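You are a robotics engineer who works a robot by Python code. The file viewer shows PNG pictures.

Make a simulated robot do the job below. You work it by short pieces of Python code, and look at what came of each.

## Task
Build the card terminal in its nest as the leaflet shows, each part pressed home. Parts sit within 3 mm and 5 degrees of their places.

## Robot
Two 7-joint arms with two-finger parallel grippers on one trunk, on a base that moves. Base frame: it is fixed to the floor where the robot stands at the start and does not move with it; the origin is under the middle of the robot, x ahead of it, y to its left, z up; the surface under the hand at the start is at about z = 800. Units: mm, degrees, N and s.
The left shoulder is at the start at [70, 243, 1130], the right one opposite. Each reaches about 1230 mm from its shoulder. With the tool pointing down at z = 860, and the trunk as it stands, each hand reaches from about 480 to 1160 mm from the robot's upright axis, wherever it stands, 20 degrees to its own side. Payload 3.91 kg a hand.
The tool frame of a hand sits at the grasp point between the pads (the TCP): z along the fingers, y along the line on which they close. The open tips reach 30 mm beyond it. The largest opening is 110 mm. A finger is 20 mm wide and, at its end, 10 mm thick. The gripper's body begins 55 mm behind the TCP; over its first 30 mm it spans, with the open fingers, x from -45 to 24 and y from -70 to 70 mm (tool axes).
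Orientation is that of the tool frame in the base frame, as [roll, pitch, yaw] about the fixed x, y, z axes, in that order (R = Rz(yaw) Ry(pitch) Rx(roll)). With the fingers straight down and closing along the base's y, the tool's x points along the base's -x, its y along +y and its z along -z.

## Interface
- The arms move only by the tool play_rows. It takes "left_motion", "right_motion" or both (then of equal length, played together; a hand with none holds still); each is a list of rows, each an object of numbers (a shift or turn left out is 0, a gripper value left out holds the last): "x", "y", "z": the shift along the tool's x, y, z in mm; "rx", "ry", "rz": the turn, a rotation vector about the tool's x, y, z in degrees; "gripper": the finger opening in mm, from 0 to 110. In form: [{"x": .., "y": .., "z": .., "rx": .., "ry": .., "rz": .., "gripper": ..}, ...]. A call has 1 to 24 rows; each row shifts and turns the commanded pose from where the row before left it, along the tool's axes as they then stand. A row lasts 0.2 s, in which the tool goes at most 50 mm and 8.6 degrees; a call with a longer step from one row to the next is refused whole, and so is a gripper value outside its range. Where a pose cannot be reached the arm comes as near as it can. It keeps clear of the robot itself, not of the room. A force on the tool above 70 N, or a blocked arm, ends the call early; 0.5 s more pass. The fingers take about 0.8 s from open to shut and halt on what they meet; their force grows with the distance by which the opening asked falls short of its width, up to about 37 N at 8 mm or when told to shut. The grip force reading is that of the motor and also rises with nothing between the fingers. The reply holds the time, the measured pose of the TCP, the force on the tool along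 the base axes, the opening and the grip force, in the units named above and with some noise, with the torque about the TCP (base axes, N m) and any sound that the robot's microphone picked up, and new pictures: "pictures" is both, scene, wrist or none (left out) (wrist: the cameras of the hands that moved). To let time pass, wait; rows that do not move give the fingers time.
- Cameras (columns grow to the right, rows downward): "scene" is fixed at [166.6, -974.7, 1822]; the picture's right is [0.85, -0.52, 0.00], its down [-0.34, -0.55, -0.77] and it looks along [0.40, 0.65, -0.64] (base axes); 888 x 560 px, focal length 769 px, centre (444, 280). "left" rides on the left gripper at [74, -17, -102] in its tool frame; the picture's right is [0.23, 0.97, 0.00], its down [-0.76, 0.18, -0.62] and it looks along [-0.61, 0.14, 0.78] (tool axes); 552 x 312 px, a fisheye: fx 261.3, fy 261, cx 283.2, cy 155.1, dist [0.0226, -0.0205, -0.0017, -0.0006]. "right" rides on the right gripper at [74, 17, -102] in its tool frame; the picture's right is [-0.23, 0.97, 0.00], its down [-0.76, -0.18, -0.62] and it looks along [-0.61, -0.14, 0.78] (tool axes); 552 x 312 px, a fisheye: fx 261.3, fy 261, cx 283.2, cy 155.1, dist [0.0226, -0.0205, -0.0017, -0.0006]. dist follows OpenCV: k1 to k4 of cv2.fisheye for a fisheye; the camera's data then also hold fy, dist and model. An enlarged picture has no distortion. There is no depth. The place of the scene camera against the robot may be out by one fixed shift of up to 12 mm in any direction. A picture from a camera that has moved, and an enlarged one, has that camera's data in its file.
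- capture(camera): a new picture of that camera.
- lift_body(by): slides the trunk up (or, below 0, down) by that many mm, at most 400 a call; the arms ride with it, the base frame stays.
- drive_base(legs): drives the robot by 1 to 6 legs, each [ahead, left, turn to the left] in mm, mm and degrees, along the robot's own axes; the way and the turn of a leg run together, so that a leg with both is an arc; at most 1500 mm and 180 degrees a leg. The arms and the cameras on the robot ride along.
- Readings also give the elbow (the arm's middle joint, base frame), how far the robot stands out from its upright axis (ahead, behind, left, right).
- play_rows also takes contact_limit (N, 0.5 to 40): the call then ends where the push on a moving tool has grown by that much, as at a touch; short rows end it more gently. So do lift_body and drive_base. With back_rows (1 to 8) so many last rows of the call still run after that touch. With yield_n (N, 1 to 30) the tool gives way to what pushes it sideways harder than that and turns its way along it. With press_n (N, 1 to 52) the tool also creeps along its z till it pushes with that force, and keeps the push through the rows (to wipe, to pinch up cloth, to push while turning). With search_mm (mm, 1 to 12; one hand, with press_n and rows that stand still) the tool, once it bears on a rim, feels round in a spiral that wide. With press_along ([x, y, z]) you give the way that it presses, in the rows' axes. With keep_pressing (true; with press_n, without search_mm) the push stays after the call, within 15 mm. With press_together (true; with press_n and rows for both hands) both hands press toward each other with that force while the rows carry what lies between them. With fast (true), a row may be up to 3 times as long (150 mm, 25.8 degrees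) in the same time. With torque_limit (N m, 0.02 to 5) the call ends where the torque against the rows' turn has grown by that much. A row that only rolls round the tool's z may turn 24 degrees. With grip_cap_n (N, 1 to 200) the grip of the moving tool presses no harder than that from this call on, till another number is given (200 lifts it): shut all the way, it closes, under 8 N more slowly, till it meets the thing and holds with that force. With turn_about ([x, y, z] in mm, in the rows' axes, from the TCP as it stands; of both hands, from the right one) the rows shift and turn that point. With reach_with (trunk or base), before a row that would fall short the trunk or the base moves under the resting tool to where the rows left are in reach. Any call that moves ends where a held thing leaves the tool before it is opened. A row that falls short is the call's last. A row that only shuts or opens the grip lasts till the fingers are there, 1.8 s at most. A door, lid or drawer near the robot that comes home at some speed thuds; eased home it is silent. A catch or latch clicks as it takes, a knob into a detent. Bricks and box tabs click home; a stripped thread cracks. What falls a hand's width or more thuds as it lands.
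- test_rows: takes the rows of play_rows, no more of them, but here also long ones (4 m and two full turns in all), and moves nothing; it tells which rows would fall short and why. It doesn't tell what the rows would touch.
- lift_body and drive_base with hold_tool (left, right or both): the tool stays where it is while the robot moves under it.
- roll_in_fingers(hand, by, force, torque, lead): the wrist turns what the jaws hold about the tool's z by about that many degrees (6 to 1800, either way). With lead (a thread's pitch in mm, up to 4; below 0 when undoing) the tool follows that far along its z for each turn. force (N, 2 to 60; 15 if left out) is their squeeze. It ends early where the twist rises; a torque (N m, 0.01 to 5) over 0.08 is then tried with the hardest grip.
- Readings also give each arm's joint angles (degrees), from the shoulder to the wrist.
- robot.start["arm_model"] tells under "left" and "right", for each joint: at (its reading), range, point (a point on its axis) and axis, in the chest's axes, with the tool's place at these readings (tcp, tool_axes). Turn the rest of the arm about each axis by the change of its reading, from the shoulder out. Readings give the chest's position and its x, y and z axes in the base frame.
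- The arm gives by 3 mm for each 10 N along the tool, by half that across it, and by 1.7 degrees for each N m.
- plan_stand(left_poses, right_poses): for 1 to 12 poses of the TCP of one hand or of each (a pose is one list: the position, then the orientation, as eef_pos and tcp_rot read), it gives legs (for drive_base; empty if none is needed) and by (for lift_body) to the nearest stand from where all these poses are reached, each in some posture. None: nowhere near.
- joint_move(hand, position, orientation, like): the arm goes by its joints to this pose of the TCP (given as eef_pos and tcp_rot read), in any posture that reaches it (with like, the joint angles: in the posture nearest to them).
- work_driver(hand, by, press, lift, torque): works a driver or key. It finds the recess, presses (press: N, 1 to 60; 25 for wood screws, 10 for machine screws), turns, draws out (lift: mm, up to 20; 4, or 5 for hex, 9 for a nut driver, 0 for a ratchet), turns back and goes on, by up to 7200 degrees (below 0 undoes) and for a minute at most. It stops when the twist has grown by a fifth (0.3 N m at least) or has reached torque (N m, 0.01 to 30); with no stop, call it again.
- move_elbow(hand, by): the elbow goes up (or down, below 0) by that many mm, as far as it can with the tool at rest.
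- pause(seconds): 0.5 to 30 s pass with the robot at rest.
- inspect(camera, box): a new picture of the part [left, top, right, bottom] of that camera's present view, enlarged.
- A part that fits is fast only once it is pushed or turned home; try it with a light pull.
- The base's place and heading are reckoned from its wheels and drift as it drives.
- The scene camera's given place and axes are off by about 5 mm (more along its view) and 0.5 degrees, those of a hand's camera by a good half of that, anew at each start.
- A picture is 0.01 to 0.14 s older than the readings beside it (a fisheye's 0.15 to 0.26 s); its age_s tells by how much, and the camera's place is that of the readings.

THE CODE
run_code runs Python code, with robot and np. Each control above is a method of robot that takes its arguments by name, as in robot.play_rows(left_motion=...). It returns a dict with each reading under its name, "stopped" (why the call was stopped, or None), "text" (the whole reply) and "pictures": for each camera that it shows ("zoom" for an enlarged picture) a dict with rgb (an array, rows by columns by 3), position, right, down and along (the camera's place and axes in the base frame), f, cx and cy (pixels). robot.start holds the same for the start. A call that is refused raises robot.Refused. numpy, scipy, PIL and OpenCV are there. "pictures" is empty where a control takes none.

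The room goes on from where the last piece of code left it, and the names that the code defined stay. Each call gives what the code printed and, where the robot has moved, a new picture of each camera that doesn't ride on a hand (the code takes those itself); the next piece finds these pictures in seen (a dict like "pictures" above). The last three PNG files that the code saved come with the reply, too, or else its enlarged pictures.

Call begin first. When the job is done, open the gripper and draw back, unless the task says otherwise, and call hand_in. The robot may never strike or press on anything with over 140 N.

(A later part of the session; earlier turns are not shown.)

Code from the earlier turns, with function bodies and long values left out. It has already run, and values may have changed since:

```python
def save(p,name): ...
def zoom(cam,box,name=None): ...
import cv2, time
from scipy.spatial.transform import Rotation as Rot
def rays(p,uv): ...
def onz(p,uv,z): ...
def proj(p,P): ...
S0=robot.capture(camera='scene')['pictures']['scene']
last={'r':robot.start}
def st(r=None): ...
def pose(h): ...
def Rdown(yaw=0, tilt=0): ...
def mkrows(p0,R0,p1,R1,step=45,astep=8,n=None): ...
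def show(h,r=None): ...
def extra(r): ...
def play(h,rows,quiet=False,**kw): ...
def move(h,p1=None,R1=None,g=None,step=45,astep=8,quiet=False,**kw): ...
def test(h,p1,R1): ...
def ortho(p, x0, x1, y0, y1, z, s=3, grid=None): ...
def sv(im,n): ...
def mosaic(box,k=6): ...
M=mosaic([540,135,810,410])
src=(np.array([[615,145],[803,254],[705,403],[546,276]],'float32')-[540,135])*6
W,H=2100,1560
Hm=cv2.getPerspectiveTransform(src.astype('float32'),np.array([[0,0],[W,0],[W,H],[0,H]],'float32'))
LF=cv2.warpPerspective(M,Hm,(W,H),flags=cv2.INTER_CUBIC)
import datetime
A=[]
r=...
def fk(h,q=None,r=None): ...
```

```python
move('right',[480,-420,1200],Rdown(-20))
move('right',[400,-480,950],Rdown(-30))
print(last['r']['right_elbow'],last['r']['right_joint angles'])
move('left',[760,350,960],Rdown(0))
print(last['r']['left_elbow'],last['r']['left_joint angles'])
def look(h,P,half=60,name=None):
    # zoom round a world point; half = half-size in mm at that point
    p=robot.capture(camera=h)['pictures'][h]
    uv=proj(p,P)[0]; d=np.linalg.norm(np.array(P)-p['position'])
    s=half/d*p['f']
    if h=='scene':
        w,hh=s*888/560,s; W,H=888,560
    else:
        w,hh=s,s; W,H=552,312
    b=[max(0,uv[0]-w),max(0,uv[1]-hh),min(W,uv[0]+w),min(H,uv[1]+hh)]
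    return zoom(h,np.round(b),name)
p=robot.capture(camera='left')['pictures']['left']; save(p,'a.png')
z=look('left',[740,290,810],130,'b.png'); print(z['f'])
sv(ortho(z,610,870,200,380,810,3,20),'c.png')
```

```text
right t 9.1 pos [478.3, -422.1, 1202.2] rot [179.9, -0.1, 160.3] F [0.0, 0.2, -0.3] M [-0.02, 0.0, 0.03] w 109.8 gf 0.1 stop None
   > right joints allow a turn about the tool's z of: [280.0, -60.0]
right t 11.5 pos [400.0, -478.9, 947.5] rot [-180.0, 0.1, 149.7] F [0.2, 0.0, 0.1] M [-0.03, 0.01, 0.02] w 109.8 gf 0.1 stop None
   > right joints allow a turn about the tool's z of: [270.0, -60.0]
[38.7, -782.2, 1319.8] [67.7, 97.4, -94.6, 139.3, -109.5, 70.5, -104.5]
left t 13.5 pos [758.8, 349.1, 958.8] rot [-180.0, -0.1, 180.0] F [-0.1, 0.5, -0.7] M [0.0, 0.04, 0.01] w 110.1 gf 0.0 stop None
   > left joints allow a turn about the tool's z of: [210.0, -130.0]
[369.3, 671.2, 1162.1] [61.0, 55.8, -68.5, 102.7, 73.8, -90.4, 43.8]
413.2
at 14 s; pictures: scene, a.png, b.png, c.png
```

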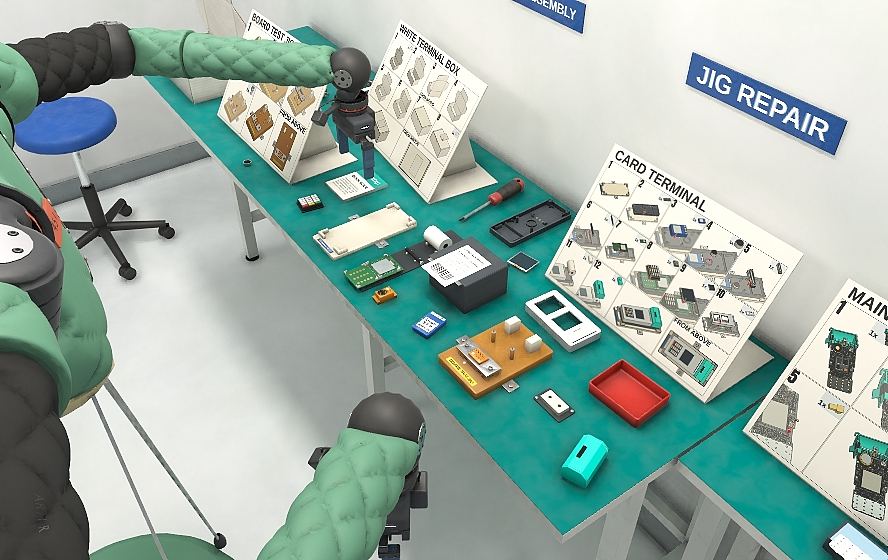

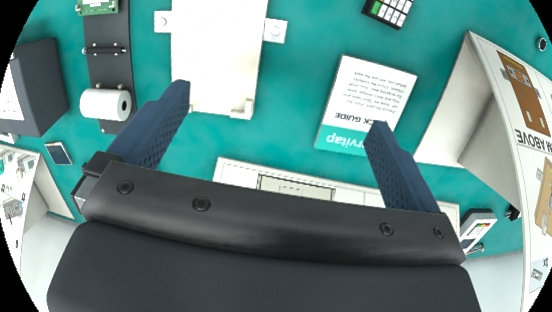

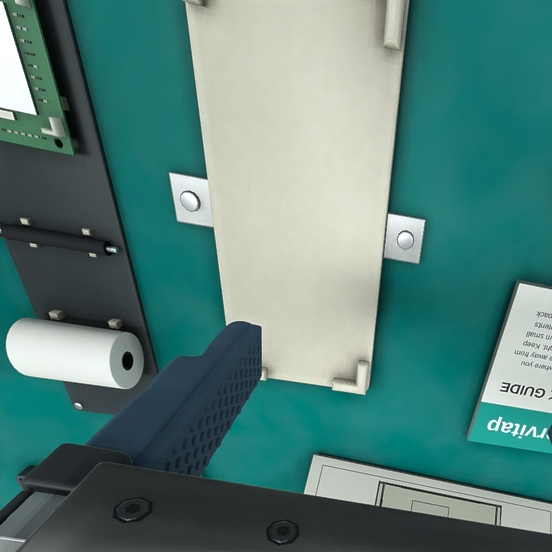

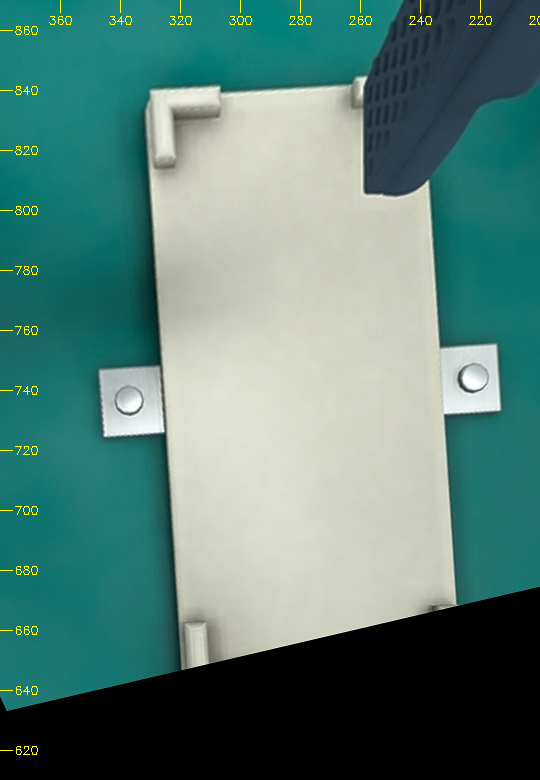

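```python
z=zoom('scene',[400,190,600,316],'a.png')
move('left',[780,200,1020],Rdown(0),quiet=True)
move('left',[800,20,1000],Rdown(0))
print(last['r']['left_elbow'],last['r']['left_joint angles'])
z=look('left',[780,20,870],70,'b.png'); print(z['f'])
sv(ortho(z,700,880,-70,110,870,4,20),'c.png')
```

```text
> left joints allow a turn about the tool's z of: [230.0, -120.0]
left t 17.0 pos [799.3, 21.9, 999.2] rot [-179.9, 0.1, -179.9] F [0.3, -0.7, -0.6] M [0.0, 0.0, 0.0] w 110.1 gf 0.1 stop None
   > left joints allow a turn about the tool's z of: [230.0, -120.0]
[536.7, 451.1, 1134.3] [68.1, 26.7, -72.4, 94.6, 70.6, -98.0, 63.5]
796.0
at 17 s; pictures: scene, a.png, b.png, c.png
```

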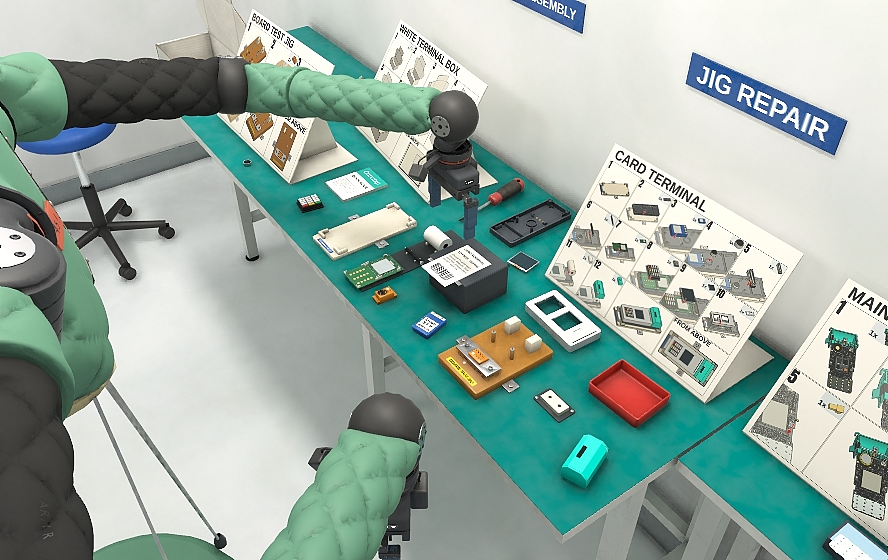

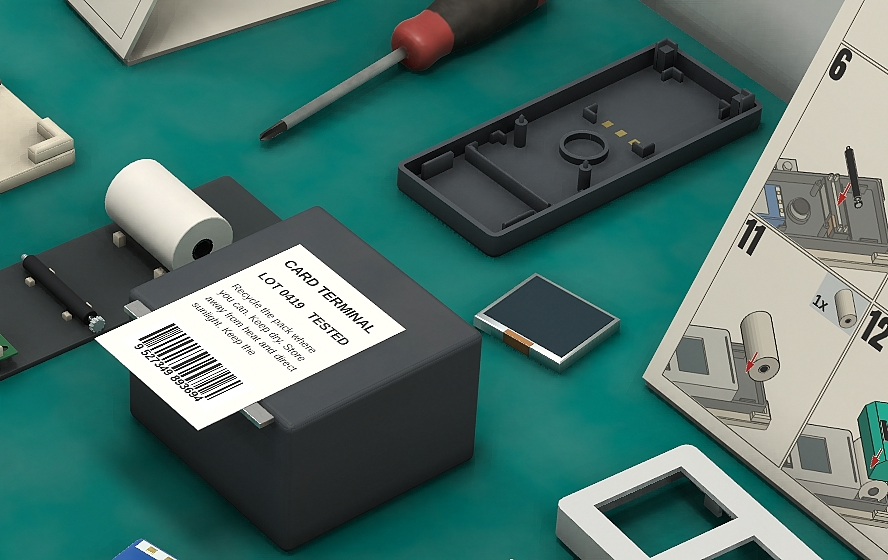

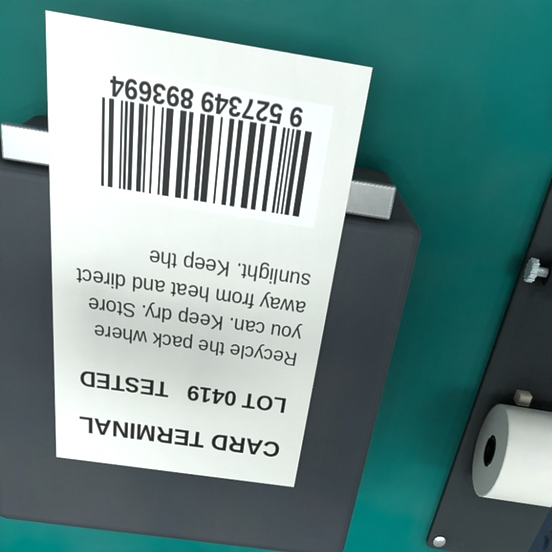

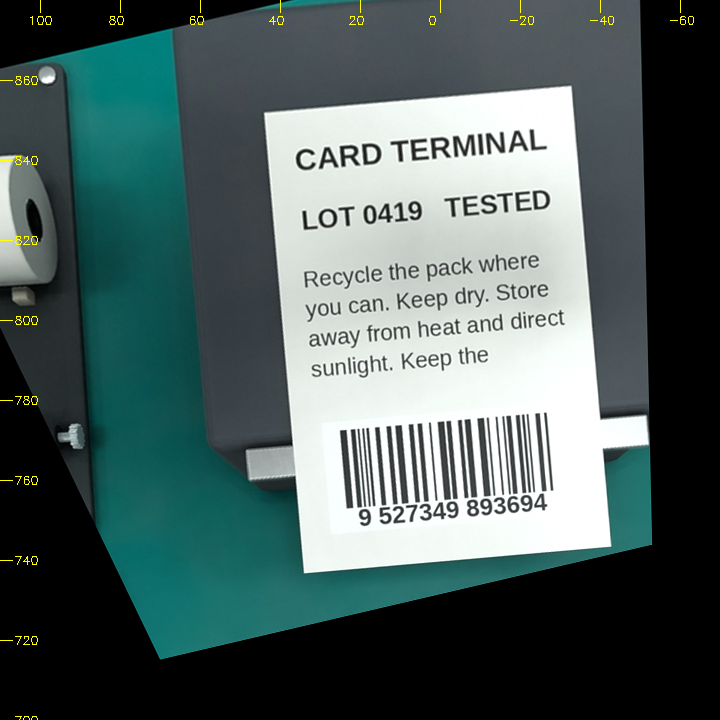

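```python
def settle(t=0.6):
    r=robot.pause(seconds=t); st(r); return r
def shot(h,P,half=60,name=None):
    z=look(h,P,half,name); z=dict(z)
    if h!='scene': z['tcp']=pose(h)
    return z
LB=np.array([797,0,870.])
def calib_views(h,poses):
    out=[]
    for (dx,dy,zz,yaw,tilt,roll) in poses:
        R=Rdown(yaw,tilt)*Rot.from_euler('x',roll,degrees=True)
        off=Rot.from_euler('z',yaw,degrees=True).apply([dx,dy,0])
        r=move(h,[LB[0]+off[0],LB[1]+off[1],zz],R,quiet=True); settle(0.8)
        print(pose(h)[0],last['r'][h+'_tcp_rot'],last['r'][h+'_elbow'],last['r'][h+'_joint angles'],r['stopped'])
        out.append(shot(h,LB,65))
    return out
CL=calib_views('left',[(0,0,1000,0,0,0),(-10,0,955,0,0,0),(-60,0,960,0,0,0),(-10,0,955,45,0,0),(-10,0,955,90,0,0),(-40,20,1000,90,0,0),(-10,0,955,-45,0,0),(-10,0,955,-90,0,0),(-30,-20,1000,-90,0,0),(-10,0,955,-135,0,0),(-10,0,955,-180,0,0),(-20,0,1000,-180,0,0),(-20,0,1000,-90,0,0),(-20,0,1000,0,0,0)])
ims=[cv2.resize(ortho(z,720,880,-70,70,870,2),None,fx=1,fy=1) for z in CL]
sv(np.vstack([np.hstack(ims[:7]),np.hstack(ims[7:14])]),'a.png')
```

```text
> left joints allow a turn about the tool's z of: [240.0, -110.0]
[796.7   0.7 999.5] [-179.9, 0.1, -179.9] [545.6, 437.6, 1130.1] [68.2, 24.8, -72.5, 94.0, 70.2, -98.4, 64.6] None
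   > left joints allow a turn about the tool's z of: [240.0, -120.0]
[786.5   0.3 954.5] [-179.9, 0.1, -179.9] [532.2, 437.0, 1106.4] [65.4, 25.0, -73.7, 94.1, 67.7, -96.0, 64.6] None
   > left joints allow a turn about the tool's z of: [240.0, -110.0]
[737.1  -0.3 961. ] [179.8, -0.3, 179.6] [524.3, 454.0, 1104.7] [64.4, 27.0, -74.1, 101.2, 68.1, -97.6, 69.1] None
   > left joints allow a turn about the tool's z of: [280.0, -70.0]
[788.8  -5.8 954. ] [-179.8, 0.3, -134.8] [527.5, 422.1, 1080.3] [61.8, 23.1, -68.6, 93.4, 63.8, -99.6, 108.2] None
   > left joints allow a turn about the tool's z of: [330.0, -30.0]
[800.  -11.4 955. ] [179.9, 0.1, -89.9] [520.3, 402.0, 1053.1] [58.2, 20.5, -62.7, 91.5, 59.7, -103.6, 150.1] None
   > left joints allow a turn about the tool's z of: [330.0, -20.0]
[776.7 -38.5 998.9] [179.8, 0.1, -89.9] [528.3, 384.9, 1062.4] [59.9, 18.8, -62.1, 94.8, 61.6, -107.3, 154.5] None
   > left joints allow a turn about the tool's z of: [190.0, -160.0]
[789.2   8.2 954.8] [179.9, 0.1, 134.8] [545.2, 449.4, 1150.4] [70.5, 26.5, -80.5, 94.0, 72.3, -91.3, 20.5] None
   > left joints allow a turn about the tool's z of: [140.0, -210.0]
[797.8   8.7 955.4] [179.9, 0.0, 90.0] [547.8, 455.0, 1170.1] [73.0, 26.6, -83.7, 92.9, 74.4, -88.9, -24.4] None
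   > left joints allow a turn about the tool's z of: [150.0, -200.0]
[ 776.1   29.4 1000.5] [179.9, 0.0, 90.0] [544.8, 481.5, 1186.9] [75.3, 29.9, -82.5, 98.4, 77.0, -91.6, -22.6] None
   > left joints allow a turn about the tool's z of: [100.0, -260.0]
[805.1   7.  955.7] [-179.9, 0.5, 44.7] [556.4, 448.0, 1187.8] [75.6, 26.3, -87.0, 91.6, 77.1, -86.5, -69.9] None
   > left joints allow a turn about the tool's z of: [50.0, -300.0]
[805.   -1.1 955.3] [-179.7, -0.1, 0.1] [562.4, 442.0, 1202.7] [77.6, 25.5, -89.8, 91.1, 78.2, -85.0, -113.7] None
   > left joints allow a turn about the tool's z of: [50.0, -300.0]
[ 816.1    1.1 1000.7] [-179.7, -0.1, 0.1] [565.6, 443.0, 1221.2] [79.8, 25.6, -87.9, 90.9, 80.3, -87.8, -114.4] None
   > left joints allow a turn about the tool's z of: [140.0, -210.0]
[799.9  20.3 998.3] [-180.0, 0.1, 89.6] [552.3, 463.4, 1195.7] [76.6, 28.1, -83.8, 94.4, 78.1, -90.3, -24.6] None
   > left joints allow a turn about the tool's z of: [240.0, -110.0]
[775.   -0.8 998.3] [179.9, -0.1, 179.9] [546.7, 449.3, 1155.3] [71.2, 26.4, -77.2, 97.0, 73.4, -95.7, 67.8] None
at 51 s; pictures: scene, a.png
```

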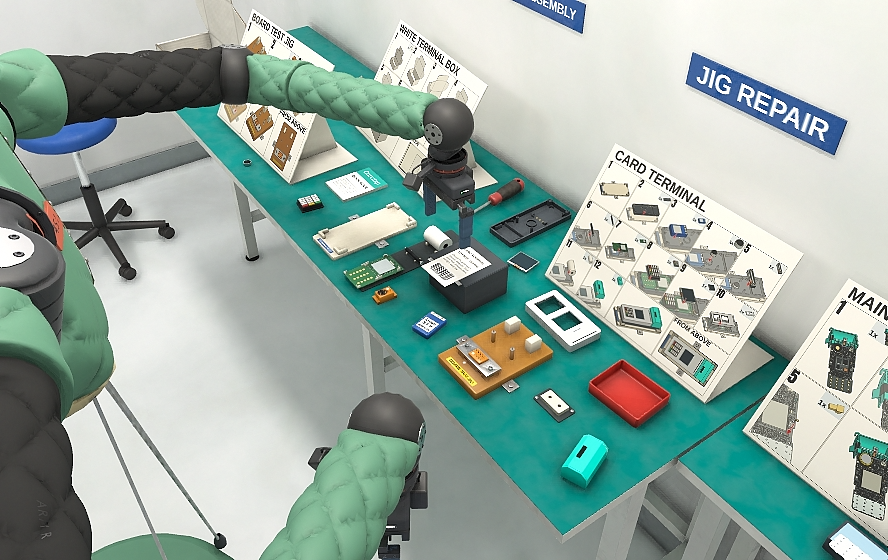

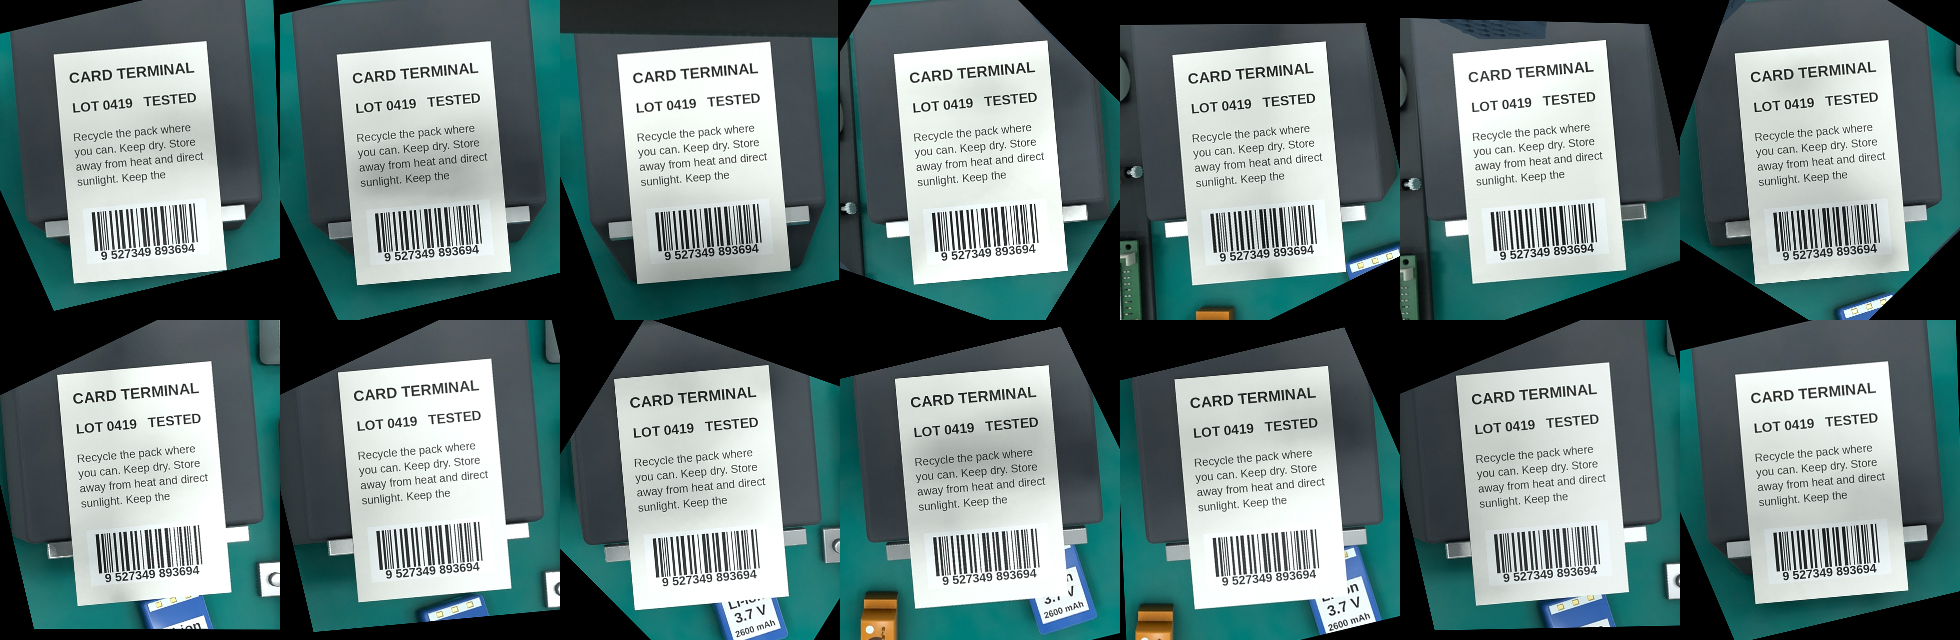

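```python
CL+=calib_views('left',[(-20,0,975,0,20,0),(10,0,975,0,-20,0),(-10,-25,980,0,0,20),(-10,25,980,0,0,-20),(-10,0,1000,0,0,0)])
def corr_pts(V,z0=870,s=5):
    x0,x1,y0,y1=730,865,-50,52
    G=[cv2.cvtColor(ortho(z,x0,x1,y0,y1,z0,s),cv2.COLOR_RGB2GRAY) for z in V]
    ref=cv2.cvtColor(ortho(CL[1],x0,x1,y0,y1,z0,s),cv2.COLOR_RGB2GRAY)
    sift=cv2.SIFT_create(); kr,dr=sift.detectAndCompute(ref,None)
    g=np.array([[ (y1-y)*s,(x1-x)*s] for x in (755,780,800,820,840) for y in (-25,0,25)],'float32')
    mask=np.zeros(ref.shape,'uint8'); cv2.fillPoly(mask,[np.array([[(y1-y)*s,(x1-x)*s] for x,y in [(848,39),(853,-28),(747,-38),(742,30)]],'int32')],255)
    obs=[]
    for z,im in zip(V,G):
        k,d=sift.detectAndCompute(im,None)
        m=[a for a,b in cv2.BFMatcher().knnMatch(dr,d,k=2) if a.distance<0.75*b.distance]
        A=np.array([kr[a.queryIdx].pt for a in m]);B=np.array([k[a.trainIdx].pt for a in m])
        ok=np.array([mask[int(a[1]),int(a[0])]>0 for a in A])
        H,inl=cv2.findHomography(A[ok],B[ok],cv2.RANSAC,1.5)
        q=cv2.perspectiveTransform(g.reshape(-1,1,2),H).reshape(-1,2)
        P=np.c_[x1-(q[:,1]+.5)/s,y1-(q[:,0]+.5)/s,np.full(len(q),z0)]
        obs.append(proj(z,P)); 
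    P0=np.c_[x1-(g[:,1]+.5)/s,y1-(g[:,0]+.5)/s,np.full(len(g),z0)]
    return obs,P0
def fixcam(p,d):
    q=dict(p); C=np.array([p['right'],p['down'],p['along']],float).T
    C2=C@Rot.from_rotvec(np.radians(d[3:6])).as_matrix()
    q['position']=np.array(p['position'])+C@d[:3]; q['right'],q['down'],q['along']=C2.T
    if len(d)>6: q['f']=p['f']*(1+d[6]/100)
    return q
from scipy.optimize import least_squares
obsL,P0=corr_pts(CL)
def fit(V,obs,nd=6):
    def res(x):
        P=x[nd:].reshape(-1,3)
        return np.concatenate([((proj(fixcam(v,x[:nd]),P)-o)*np.linalg.norm(P.mean(0)-v['position'])/v['f']).ravel() for v,o in zip(V,obs)])
    s=least_squares(res,np.r_[np.zeros(nd),P0.ravel()])
    e=s.fun.reshape(len(V),-1,2)
    with np.printoptions(precision=2):
        print('d',s.x[:nd],'rms mm',np.sqrt((s.fun**2).mean())); print(e.mean(1).T); print(s.x[nd:].reshape(-1,3)[[0,2,7,12,14]])
    return s.x[:nd],s.x[nd:].reshape(-1,3)
dL,PL=fit(CL,obsL); dL7,_=fit(CL,obsL,7)
```

```text
> left joints allow a turn about the tool's z of: [230.0, -110.0]
[778.7   0.6 976.7] [-179.6, -19.9, -179.6] [554.4, 421.4, 1144.0] [70.6, 23.2, -77.4, 85.9, 89.5, -102.0, 63.0] None
   > left joints allow a turn about the tool's z of: [260.0, -150.0]
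[805.3  -1.5 974.5] [180.0, 19.9, -179.9] [541.4, 464.6, 1162.3] [72.1, 28.2, -83.6, 100.8, 54.9, -84.4, 72.4] None
   > left joints allow a turn about the tool's z of: [230.0, -110.0]
[787.9 -24.5 980.2] [-160.1, 0.2, 179.7] [524.6, 473.9, 1121.0] [66.0, 28.8, -73.3, 96.1, 78.4, -78.3, 62.2] None
   > left joints allow a turn about the tool's z of: [240.0, -110.0]
[788.6  25.6 979.1] [160.0, -0.1, 180.0] [572.2, 419.1, 1209.1] [78.7, 22.9, -90.4, 92.2, 72.1, -104.0, 69.2] None
   > left joints allow a turn about the tool's z of: [240.0, -110.0]
[ 785.3    0.7 1000.5] [179.9, -0.1, -180.0] [551.2, 451.4, 1188.0] [75.3, 26.7, -82.4, 95.5, 76.7, -91.9, 67.6] None
d [ 1.74  2.08 -3.01  0.02 -0.3  -0.25] rms mm 0.5780092351233009
[[-0.62  0.77  0.86 -0.07  0.11  0.96 -0.73 -0.23 -1.26  1.09 -0.35  0.29 -0.03  0.16 -0.69 -0.41 -0.23  0.18  0.3 ]
 [-0.06  0.98  0.9   0.4   0.07  0.27  0.26 -0.33 -0.77  0.1  -0.46 -0.78  0.51  0.44 -0.2  -0.26  0.06 -1.05  0.04]]
[[754.97 -23.67 875.33]
 [754.9   25.77 875.39]
 [799.45   1.1  875.44]
 [839.11 -23.61 875.49]
 [838.97  25.87 875.46]]
d [ 1.78  2.46 -4.6   0.15 -0.31 -0.25  0.91] rms mm 0.5757432639345555
[[-0.62  0.77  0.85 -0.07  0.14  0.94 -0.74 -0.24 -1.24  1.08 -0.34  0.3  -0.04  0.16 -0.71 -0.43 -0.15  0.14  0.3 ]
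 [-0.07  0.97  0.92  0.38  0.05  0.26  0.25 -0.34 -0.78  0.1  -0.45 -0.78  0.49  0.41 -0.14 -0.17  0.06 -1.05  0.01]]
[[754.92 -23.71 875.04]
 [754.85  25.78 875.15]
 [799.44   1.1  875.31]
 [839.1  -23.6  875.3 ]
 [838.97  25.86 875.23]]
at 61 s; pictures: scene, 127_zoom.png, 131_zoom.png, 135_zoom.png
```

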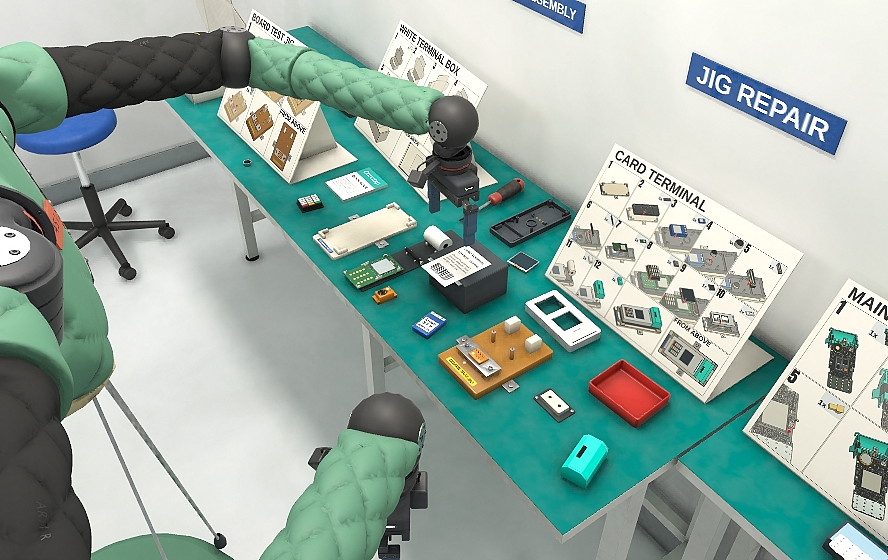

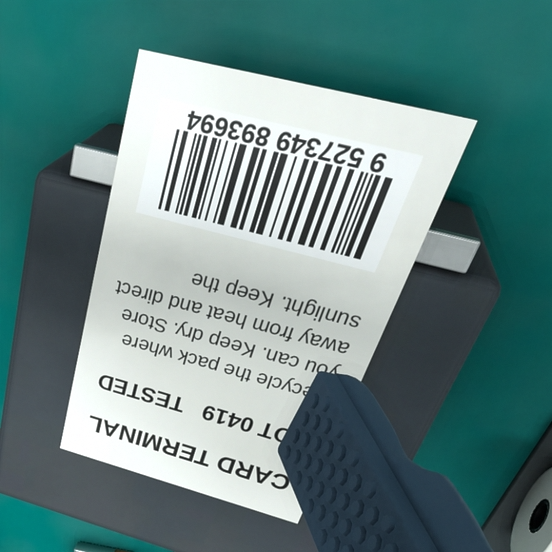

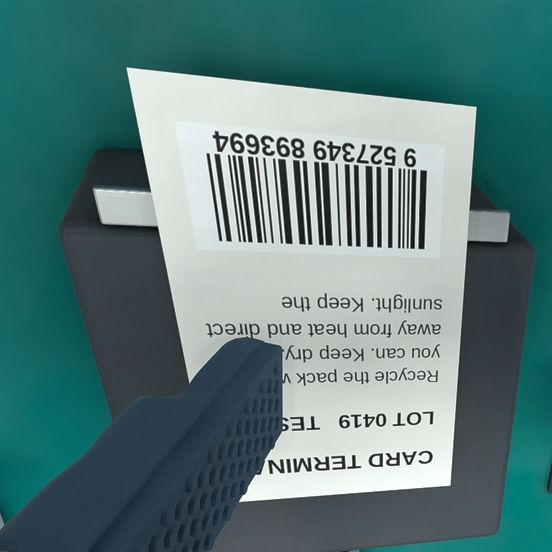

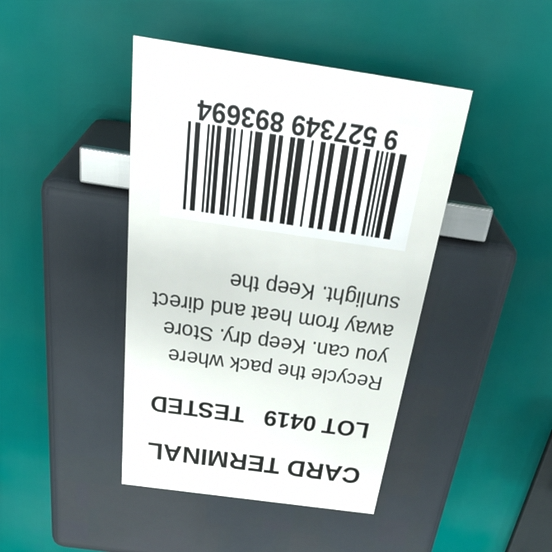

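```python
DC={'left':dL,'right':np.zeros(6),'scene':np.zeros(6)}
import os
def shot(h,P,half=60,name=None):
    z=dict(look(h,P,half,name)); z=fixcam(z,DC[h])
    if h!='scene': z['tcp']=pose(h)
    return z
def draw(z,polys,col=(255,0,0),im=None,closed=True,k=1):
    im=(np.asarray(z['rgb']).astype('uint8').copy() if im is None else im)
    if k!=1 and im.shape[0]==z['rgb'].shape[0]: im=cv2.resize(im,None,fx=k,fy=k,interpolation=cv2.INTER_CUBIC)
    for P in polys:
        uv=(proj(z,P)+.5)*k-.5
        cv2.polylines(im,[np.round(uv*16).astype('int32')],closed,col,1,cv2.LINE_AA,4)
    return im
def T2W(h,P,tcp=None):
    p,R=tcp or pose(h); return R.apply(np.array(P,float))+p
def fingers(h,w=None,tcp=None):
    w=last['r'][h+'_grip_width'] if w is None else w
    out=[]
    for s in (1,-1):
        out.append(T2W(h,[[10,s*w/2,30],[-10,s*w/2,30],[-10,s*w/2,0],[10,s*w/2,0]],tcp))
        out.append(T2W(h,[[10,s*w/2,30],[-10,s*w/2,30],[-10,s*(w/2+10),30],[10,s*(w/2+10),30]],tcp))
    return out
move('left',[740,280,960],Rdown(0),g=30); settle(1)
z=shot('left',T2W('left',[0,0,20]),40); a=draw(z,fingers('left'),k=1.5)
move('left',g=0); settle(1)
z=shot('left',T2W('left',[0,0,20]),25); b=draw(z,fingers('left'),k=1.5)
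show('left')
sv(np.hstack([a,b]),'a.png')
```

```text
left t 63.2 pos [737.8, 278.6, 959.8] rot [-179.8, -0.1, 179.9] F [-0.1, 0.4, 0.3] M [0.0, 0.0, -0.02] w 30.4 gf 0.0 stop None
   > left joints allow a turn about the tool's z of: [220.0, -120.0]
left t 64.9 pos [737.8, 280.6, 960.5] rot [-180.0, -0.1, 179.9] F [-0.1, -0.1, 0.7] M [0.0, -0.01, 0.01] w 0.0 gf 27.3 stop None
   > left joints allow a turn about the tool's z of: [220.0, -120.0]
left t 65.9 pos [737.8, 280.6, 960.6] rot [-180.0, -0.1, 179.9] F [-0.8, 0.1, -1.0] M [-0.04, 0.0, 0.04] w 0.0 gf 27.5 stop None
at 66 s; pictures: scene, a.png
```

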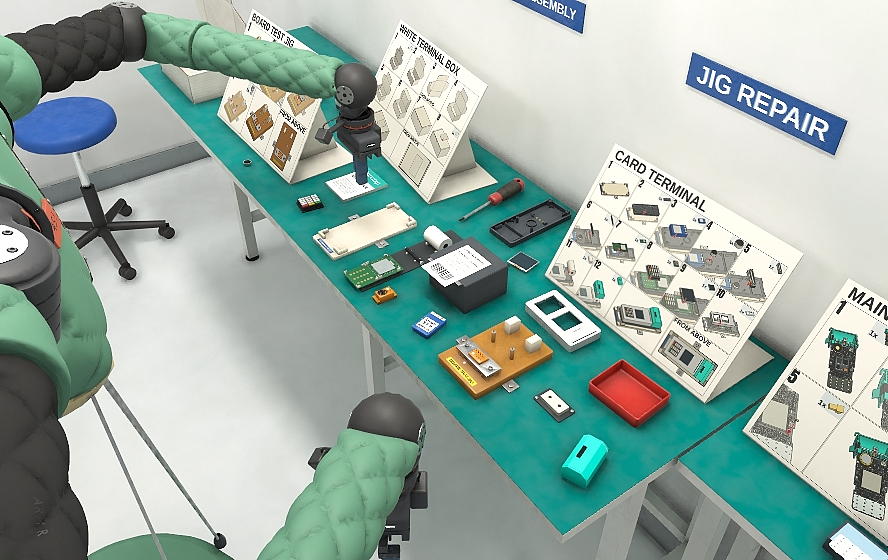

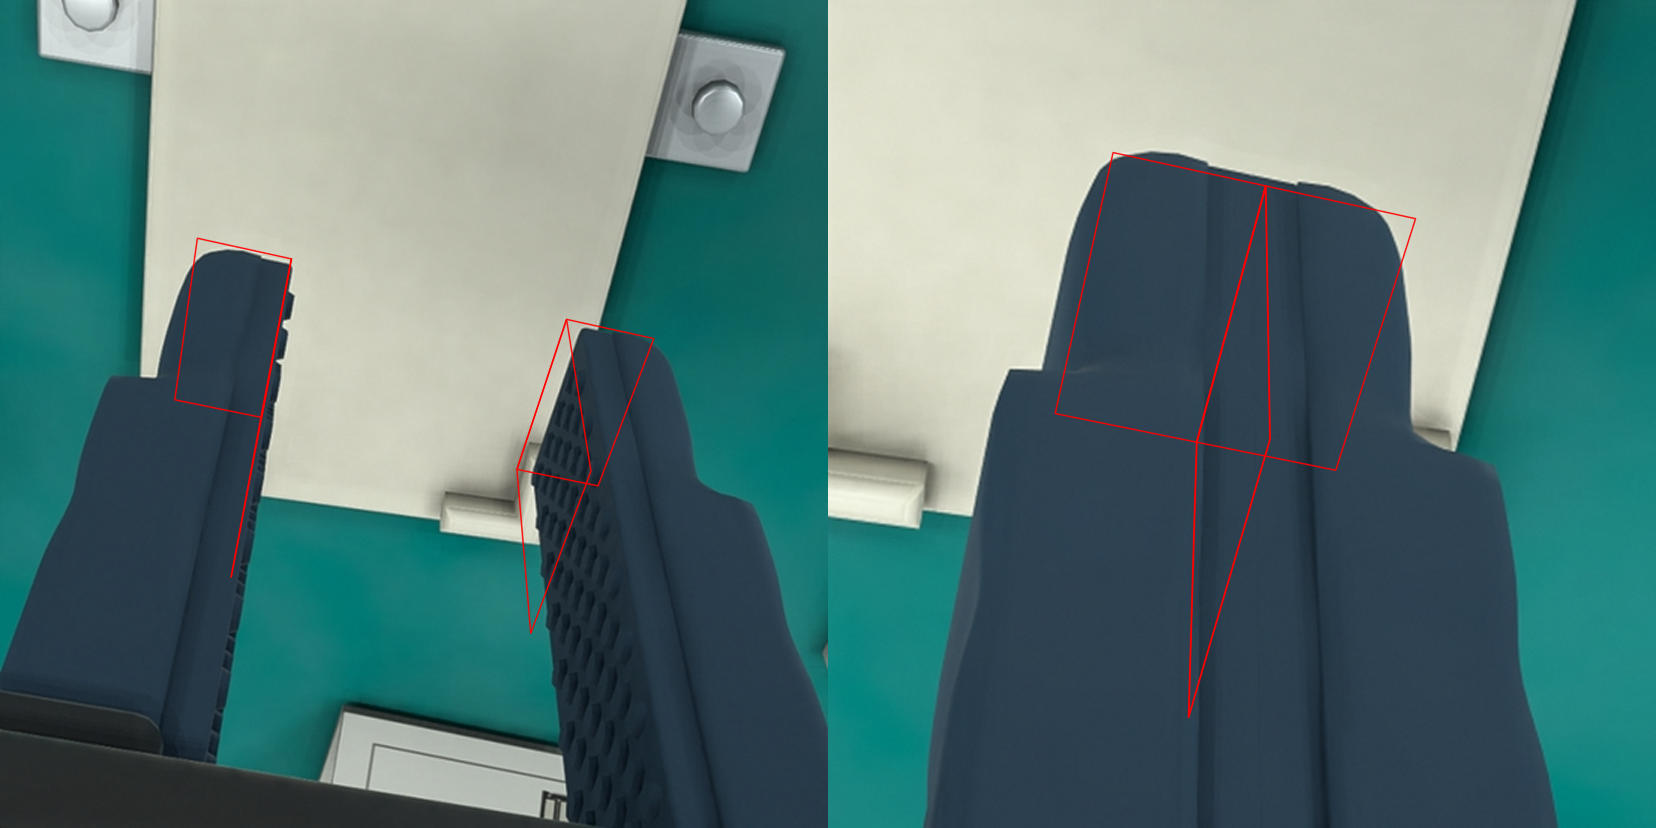

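```python
_extra=extra
def extra(r):
    t=r['text'].split('\n')
    keys=('time:','left_','right_','trunk travel','robot x','stands out','chest ','left joints allow','right joints allow')
    for l in t:
        if l.strip() and not l.startswith(keys): print('   >',l)
def goto(h,p1=None,R1=None,g=None,tol=0.35,atol=0.15,it=3,quiet=False,**kw):
    p0,R0=pose(h)
    p1=p0 if p1 is None else np.array(p1,float); R1=R0 if R1 is None else R1
    for i in range(it):
        r=move(h,p1,R1,g if i==0 else None,quiet=True,**kw)
        if r['stopped']: return r
        settle(0.5)
        p,R=pose(h)
        if np.linalg.norm(p-p1)<tol and np.degrees((R.inv()*R1).magnitude())<atol: break
    if not quiet: show(h)
    return r
N=[]
goto('left',[690,275,900],Rdown(0),g=110); N.append(shot('left',[660,275,812],60))
goto('left',[820,285,900],Rdown(0)); N.append(shot('left',[810,285,812],60))
goto('left',[790,285,900],Rdown(-90),it=1)
print(last['r']['left_elbow'])
goto('left',[790,285,900],Rdown(-179)); N.append(shot('left',[815,285,812],60))
goto('left',[650,275,900],Rdown(-179)); N.append(shot('left',[660,275,812],60))
print(last['r']['left_elbow'],last['r']['left_joint angles'])
zz=815
sv(np.vstack([np.hstack([ortho(N[i],780,860,225,345,zz,6,10) for i in (1,2)]),np.hstack([ortho(N[i],620,700,215,335,zz,6,10) for i in (0,3)])]),'a.png')
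```

```text
left t 69.3 pos [690.8, 274.6, 901.4] rot [-179.9, 0.0, 179.6] F [-0.6, -0.5, -0.3] M [0.01, 0.0, 0.0] w 110.0 gf 0.1 stop None
left t 73.1 pos [820.2, 285.5, 900.8] rot [179.8, -0.1, 179.8] F [0.0, 0.1, 0.3] M [-0.01, 0.0, 0.03] w 110.0 gf 0.0 stop None
left t 76.5 pos [789.4, 285.2, 898.8] rot [179.7, -0.2, 90.1] F [-0.4, 0.0, 0.7] M [0.01, -0.03, -0.01] w 110.0 gf 0.1 stop None
[429.6, 631.1, 1196.4]
left t 81.7 pos [789.0, 284.4, 899.0] rot [179.9, -0.2, 0.8] F [0.2, -0.5, 0.3] M [-0.01, 0.0, 0.04] w 110.0 gf 0.1 stop None
left t 85.9 pos [650.1, 276.5, 901.1] rot [179.9, 0.0, 1.3] F [0.1, 0.1, 1.1] M [-0.02, 0.03, 0.01] w 110.0 gf 0.1 stop None
[373.5, 682.4, 1217.7] [73.5, 57.8, -95.1, 116.0, 73.2, -76.8, -118.1]
at 86 s; pictures: scene, a.png
```

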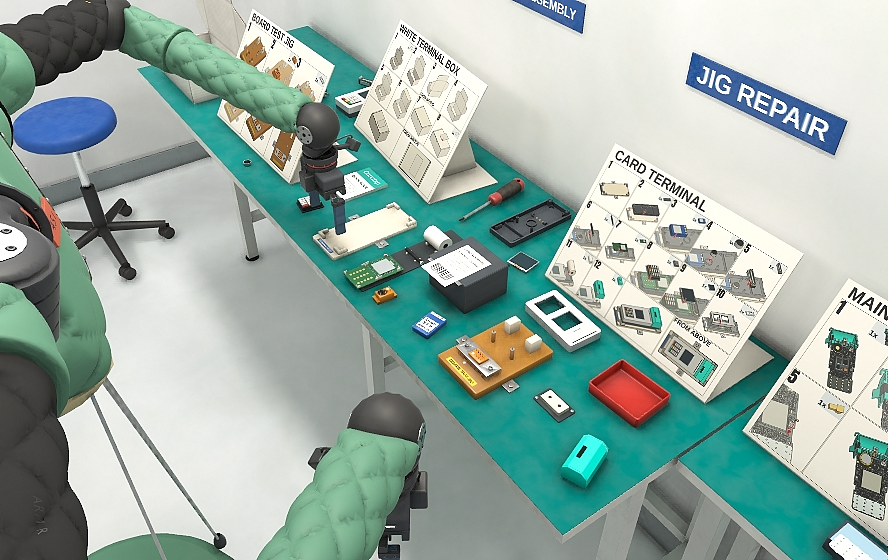

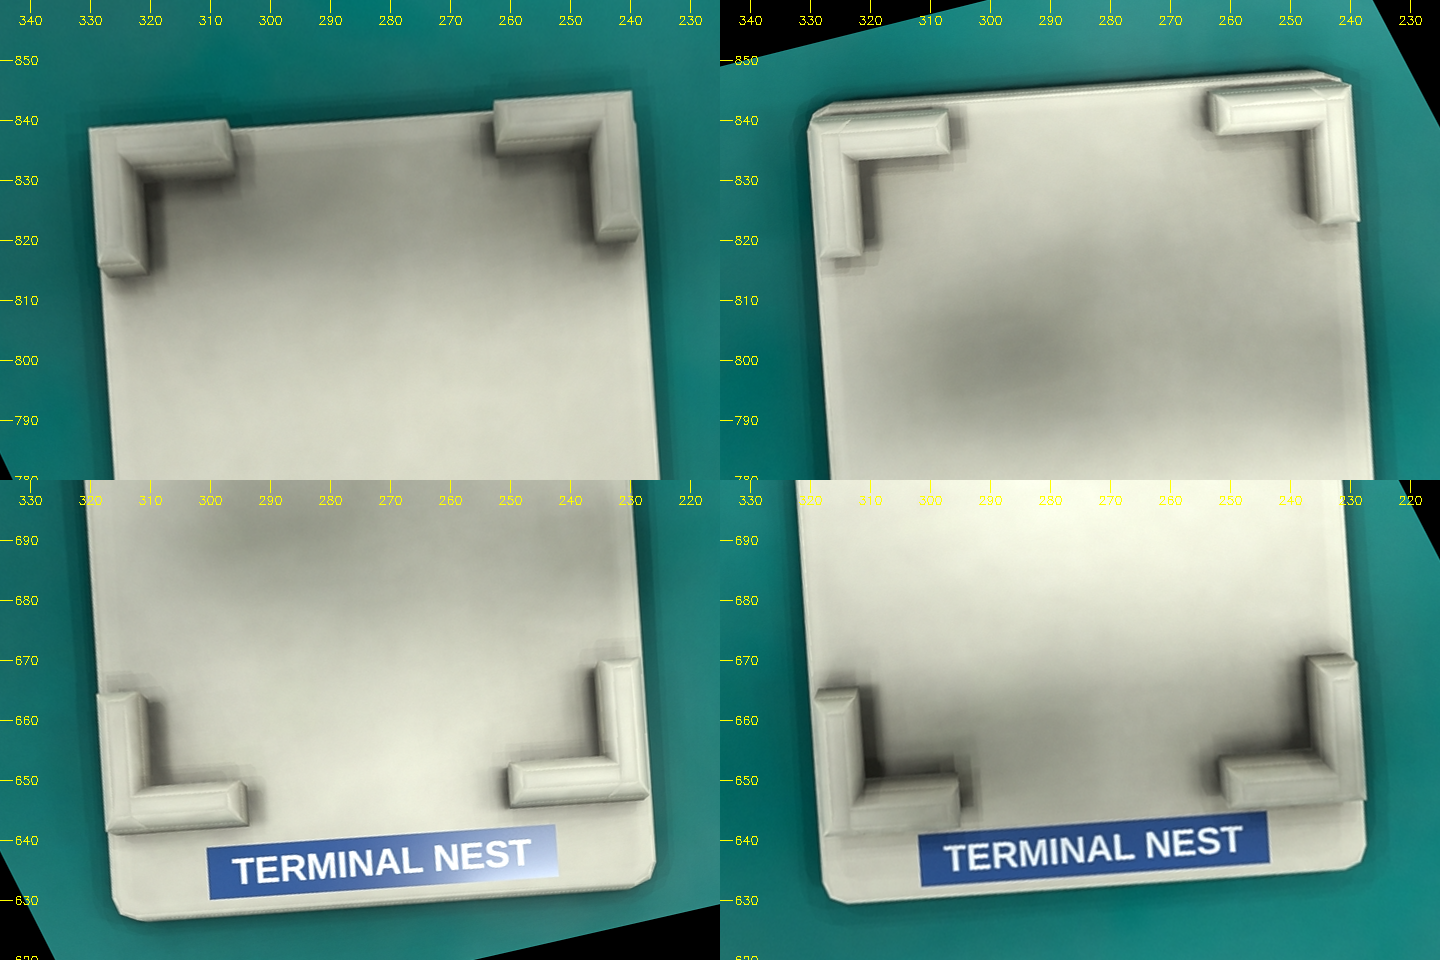

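```python
goto('left',[743,279,920],Rdown(-176.7),it=1)
def pr(tag=''):
    r=last['r'];print(tag,r['time'],r['left_eef_pos'],r['left_tcp_rot'],r['left_joint angles'],r['chest position'])
for i in range(3):
    play('left',[{}],quiet=True);pr('zero'); settle(0.5);pr('   ')
for i in range(4):
    play('left',[{'x':0.5}],quiet=True);pr('x+.5'); settle(0.5);pr('   ')
for i in range(4):
    play('left',[{'x':-0.5}],quiet=True);pr('x-.5'); settle(0.5);pr('   ')
for i in range(3):
    play('left',[{'y':0.5}],quiet=True);pr('y+.5'); settle(0.5);pr('   ')
for i in range(3):
    play('left',[{'z':3}],quiet=True);pr('z+3'); settle(0.5);pr('   ')
```

```text
left t 87.4 pos [739.6, 278.9, 919.9] rot [179.9, 0.0, 3.2] F [0.5, -0.1, 0.2] M [-0.01, -0.01, 0.04] w 110.0 gf 0.1 stop None
zero 87.6 [739.4, 278.9, 920.0] [179.9, -0.1, 3.2] [77.0, 52.9, -94.4, 105.2, 78.2, -77.5, -122.9] [9.0, -2.7, 1307.8]
    88.1 [740.1, 279.5, 919.8] [179.8, -0.1, 3.2] [77.0, 52.9, -94.4, 105.1, 78.2, -77.5, -123.0] [9.0, -2.7, 1307.8]
zero 88.4 [740.0, 279.4, 919.9] [179.8, -0.1, 3.2] [77.0, 52.9, -94.4, 105.1, 78.2, -77.5, -123.0] [8.9, -2.7, 1307.8]
    88.9 [740.0, 279.5, 919.9] [179.8, -0.1, 3.2] [77.0, 52.9, -94.4, 105.1, 78.2, -77.5, -123.0] [8.9, -2.7, 1307.8]
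zero 89.2 [740.0, 279.5, 919.9] [179.8, -0.1, 3.2] [77.0, 52.9, -94.4, 105.1, 78.2, -77.5, -123.0] [8.9, -2.7, 1307.8]
    89.7 [740.0, 279.4, 919.9] [179.8, -0.1, 3.2] [77.0, 52.9, -94.4, 105.1, 78.2, -77.5, -123.0] [8.9, -2.7, 1307.8]
x+.5 90.0 [740.0, 279.5, 919.9] [179.8, -0.1, 3.2] [77.0, 52.9, -94.4, 105.1, 78.2, -77.5, -123.0] [8.9, -2.7, 1307.8]
    90.5 [740.0, 279.4, 919.9] [179.8, -0.1, 3.2] [77.0, 52.9, -94.4, 105.1, 78.2, -77.5, -123.0] [8.9, -2.7, 1307.8]
x+.5 91.2 [743.1, 278.6, 919.1] [179.8, -0.1, 3.2] [77.1, 52.8, -94.3, 104.9, 78.3, -77.5, -123.1] [9.0, -2.7, 1307.8]
    91.7 [743.1, 278.6, 919.1] [179.8, -0.1, 3.2] [77.1, 52.8, -94.3, 104.9, 78.3, -77.5, -123.1] [8.9, -2.7, 1307.8]
x+.5 91.9 [743.1, 278.6, 919.1] [179.8, -0.1, 3.2] [77.1, 52.8, -94.3, 104.9, 78.3, -77.5, -123.1] [8.9, -2.7, 1307.8]
    92.4 [743.1, 278.6, 919.1] [179.8, -0.1, 3.2] [77.1, 52.8, -94.3, 104.9, 78.3, -77.5, -123.1] [8.9, -2.7, 1307.8]
x+.5 92.9 [743.8, 278.1, 918.6] [179.8, -0.1, 3.2] [77.0, 52.7, -94.3, 104.7, 78.3, -77.5, -123.2] [8.9, -2.7, 1307.8]
    93.4 [743.7, 278.2, 918.6] [179.8, -0.1, 3.2] [77.0, 52.7, -94.3, 104.7, 78.3, -77.5, -123.1] [8.9, -2.7, 1307.8]
x-.5 93.7 [743.7, 278.2, 918.5] [179.8, -0.1, 3.2] [77.0, 52.7, -94.3, 104.7, 78.3, -77.5, -123.1] [9.0, -2.7, 1307.8]
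    94.2 [743.7, 278.2, 918.5] [179.8, -0.1, 3.2] [77.0, 52.7, -94.3, 104.7, 78.3, -77.5, -123.1] [9.0, -2.7, 1307.8]
x-.5 94.5 [743.7, 278.1, 918.5] [179.8, -0.1, 3.2] [77.0, 52.7, -94.3, 104.7, 78.3, -77.5, -123.1] [9.0, -2.7, 1307.8]
    95.0 [743.7, 278.1, 918.5] [179.8, -0.1, 3.2] [77.0, 52.7, -94.3, 104.7, 78.3, -77.5, -123.1] [9.0, -2.7, 1307.8]
x-.5 95.3 [743.7, 278.1, 918.5] [179.8, -0.1, 3.2] [77.0, 52.7, -94.3, 104.7, 78.3, -77.5, -123.1] [9.0, -2.7, 1307.8]
    95.8 [743.7, 278.1, 918.6] [179.8, -0.1, 3.2] [77.0, 52.7, -94.3, 104.7, 78.3, -77.5, -123.1] [9.0, -2.7, 1307.8]
x-.5 96.3 [741.7, 277.0, 921.9] [179.8, -0.1, 3.2] [77.1, 52.8, -94.3, 105.1, 78.2, -77.6, -123.0] [8.9, -2.7, 1307.8]
    96.8 [741.8, 277.1, 921.7] [179.8, -0.1, 3.2] [77.0, 52.8, -94.3, 105.0, 78.2, -77.6, -123.0] [9.0, -2.7, 1307.8]
y+.5 97.1 [741.7, 277.1, 921.7] [179.8, -0.1, 3.2] [77.0, 52.8, -94.3, 105.0, 78.2, -77.6, -123.0] [8.9, -2.7, 1307.8]
    97.6 [741.8, 277.1, 921.7] [179.8, -0.1, 3.2] [77.0, 52.8, -94.3, 105.0, 78.2, -77.6, -123.0] [8.9, -2.7, 1307.8]
y+.5 97.9 [741.8, 277.0, 921.7] [179.8, -0.1, 3.2] [77.0, 52.8, -94.3, 105.0, 78.2, -77.6, -123.0] [8.9, -2.7, 1307.8]
    98.4 [741.9, 276.8, 921.5] [179.8, -0.1, 3.2] [77.0, 52.8, -94.3, 105.0, 78.2, -77.6, -123.0] [8.9, -2.7, 1307.8]
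y+.5 98.8 [741.2, 276.6, 920.0] [179.8, -0.1, 3.2] [77.0, 52.7, -94.3, 105.0, 78.2, -77.6, -122.9] [8.9, -2.7, 1307.8]
    99.3 [741.2, 276.6, 919.9] [179.8, -0.1, 3.2] [77.0, 52.7, -94.3, 105.0, 78.2, -77.6, -122.9] [8.9, -2.7, 1307.8]
z+3 99.7 [740.6, 276.5, 916.1] [179.9, 0.0, 3.2] [76.8, 52.6, -94.4, 104.8, 78.0, -77.4, -122.9] [9.0, -2.8, 1307.8]
    100.2 [740.5, 276.4, 916.4] [179.8, -0.1, 3.2] [76.8, 52.6, -94.3, 104.8, 78.0, -77.4, -122.9] [8.9, -2.7, 1307.8]
z+3 100.7 [740.5, 276.9, 913.7] [179.8, -0.1, 3.2] [76.6, 52.6, -94.4, 104.8, 77.8, -77.2, -122.9] [8.9, -2.7, 1307.8]
    101.2 [740.5, 276.8, 913.8] [179.8, -0.1, 3.2] [76.6, 52.6, -94.4, 104.8, 77.8, -77.2, -122.9] [8.9, -2.8, 1307.8]
z+3 101.8 [741.7, 276.8, 909.9] [179.8, -0.1, 3.2] [76.4, 52.5, -94.4, 104.6, 77.7, -77.0, -122.9] [9.0, -2.7, 1307.8]
    102.3 [741.5, 276.8, 909.9] [179.8, -0.1, 3.2] [76.4, 52.5, -94.4, 104.6, 77.7, -77.0, -122.9] [8.9, -2.7, 1307.8]
at 102 s; pictures: scene
```

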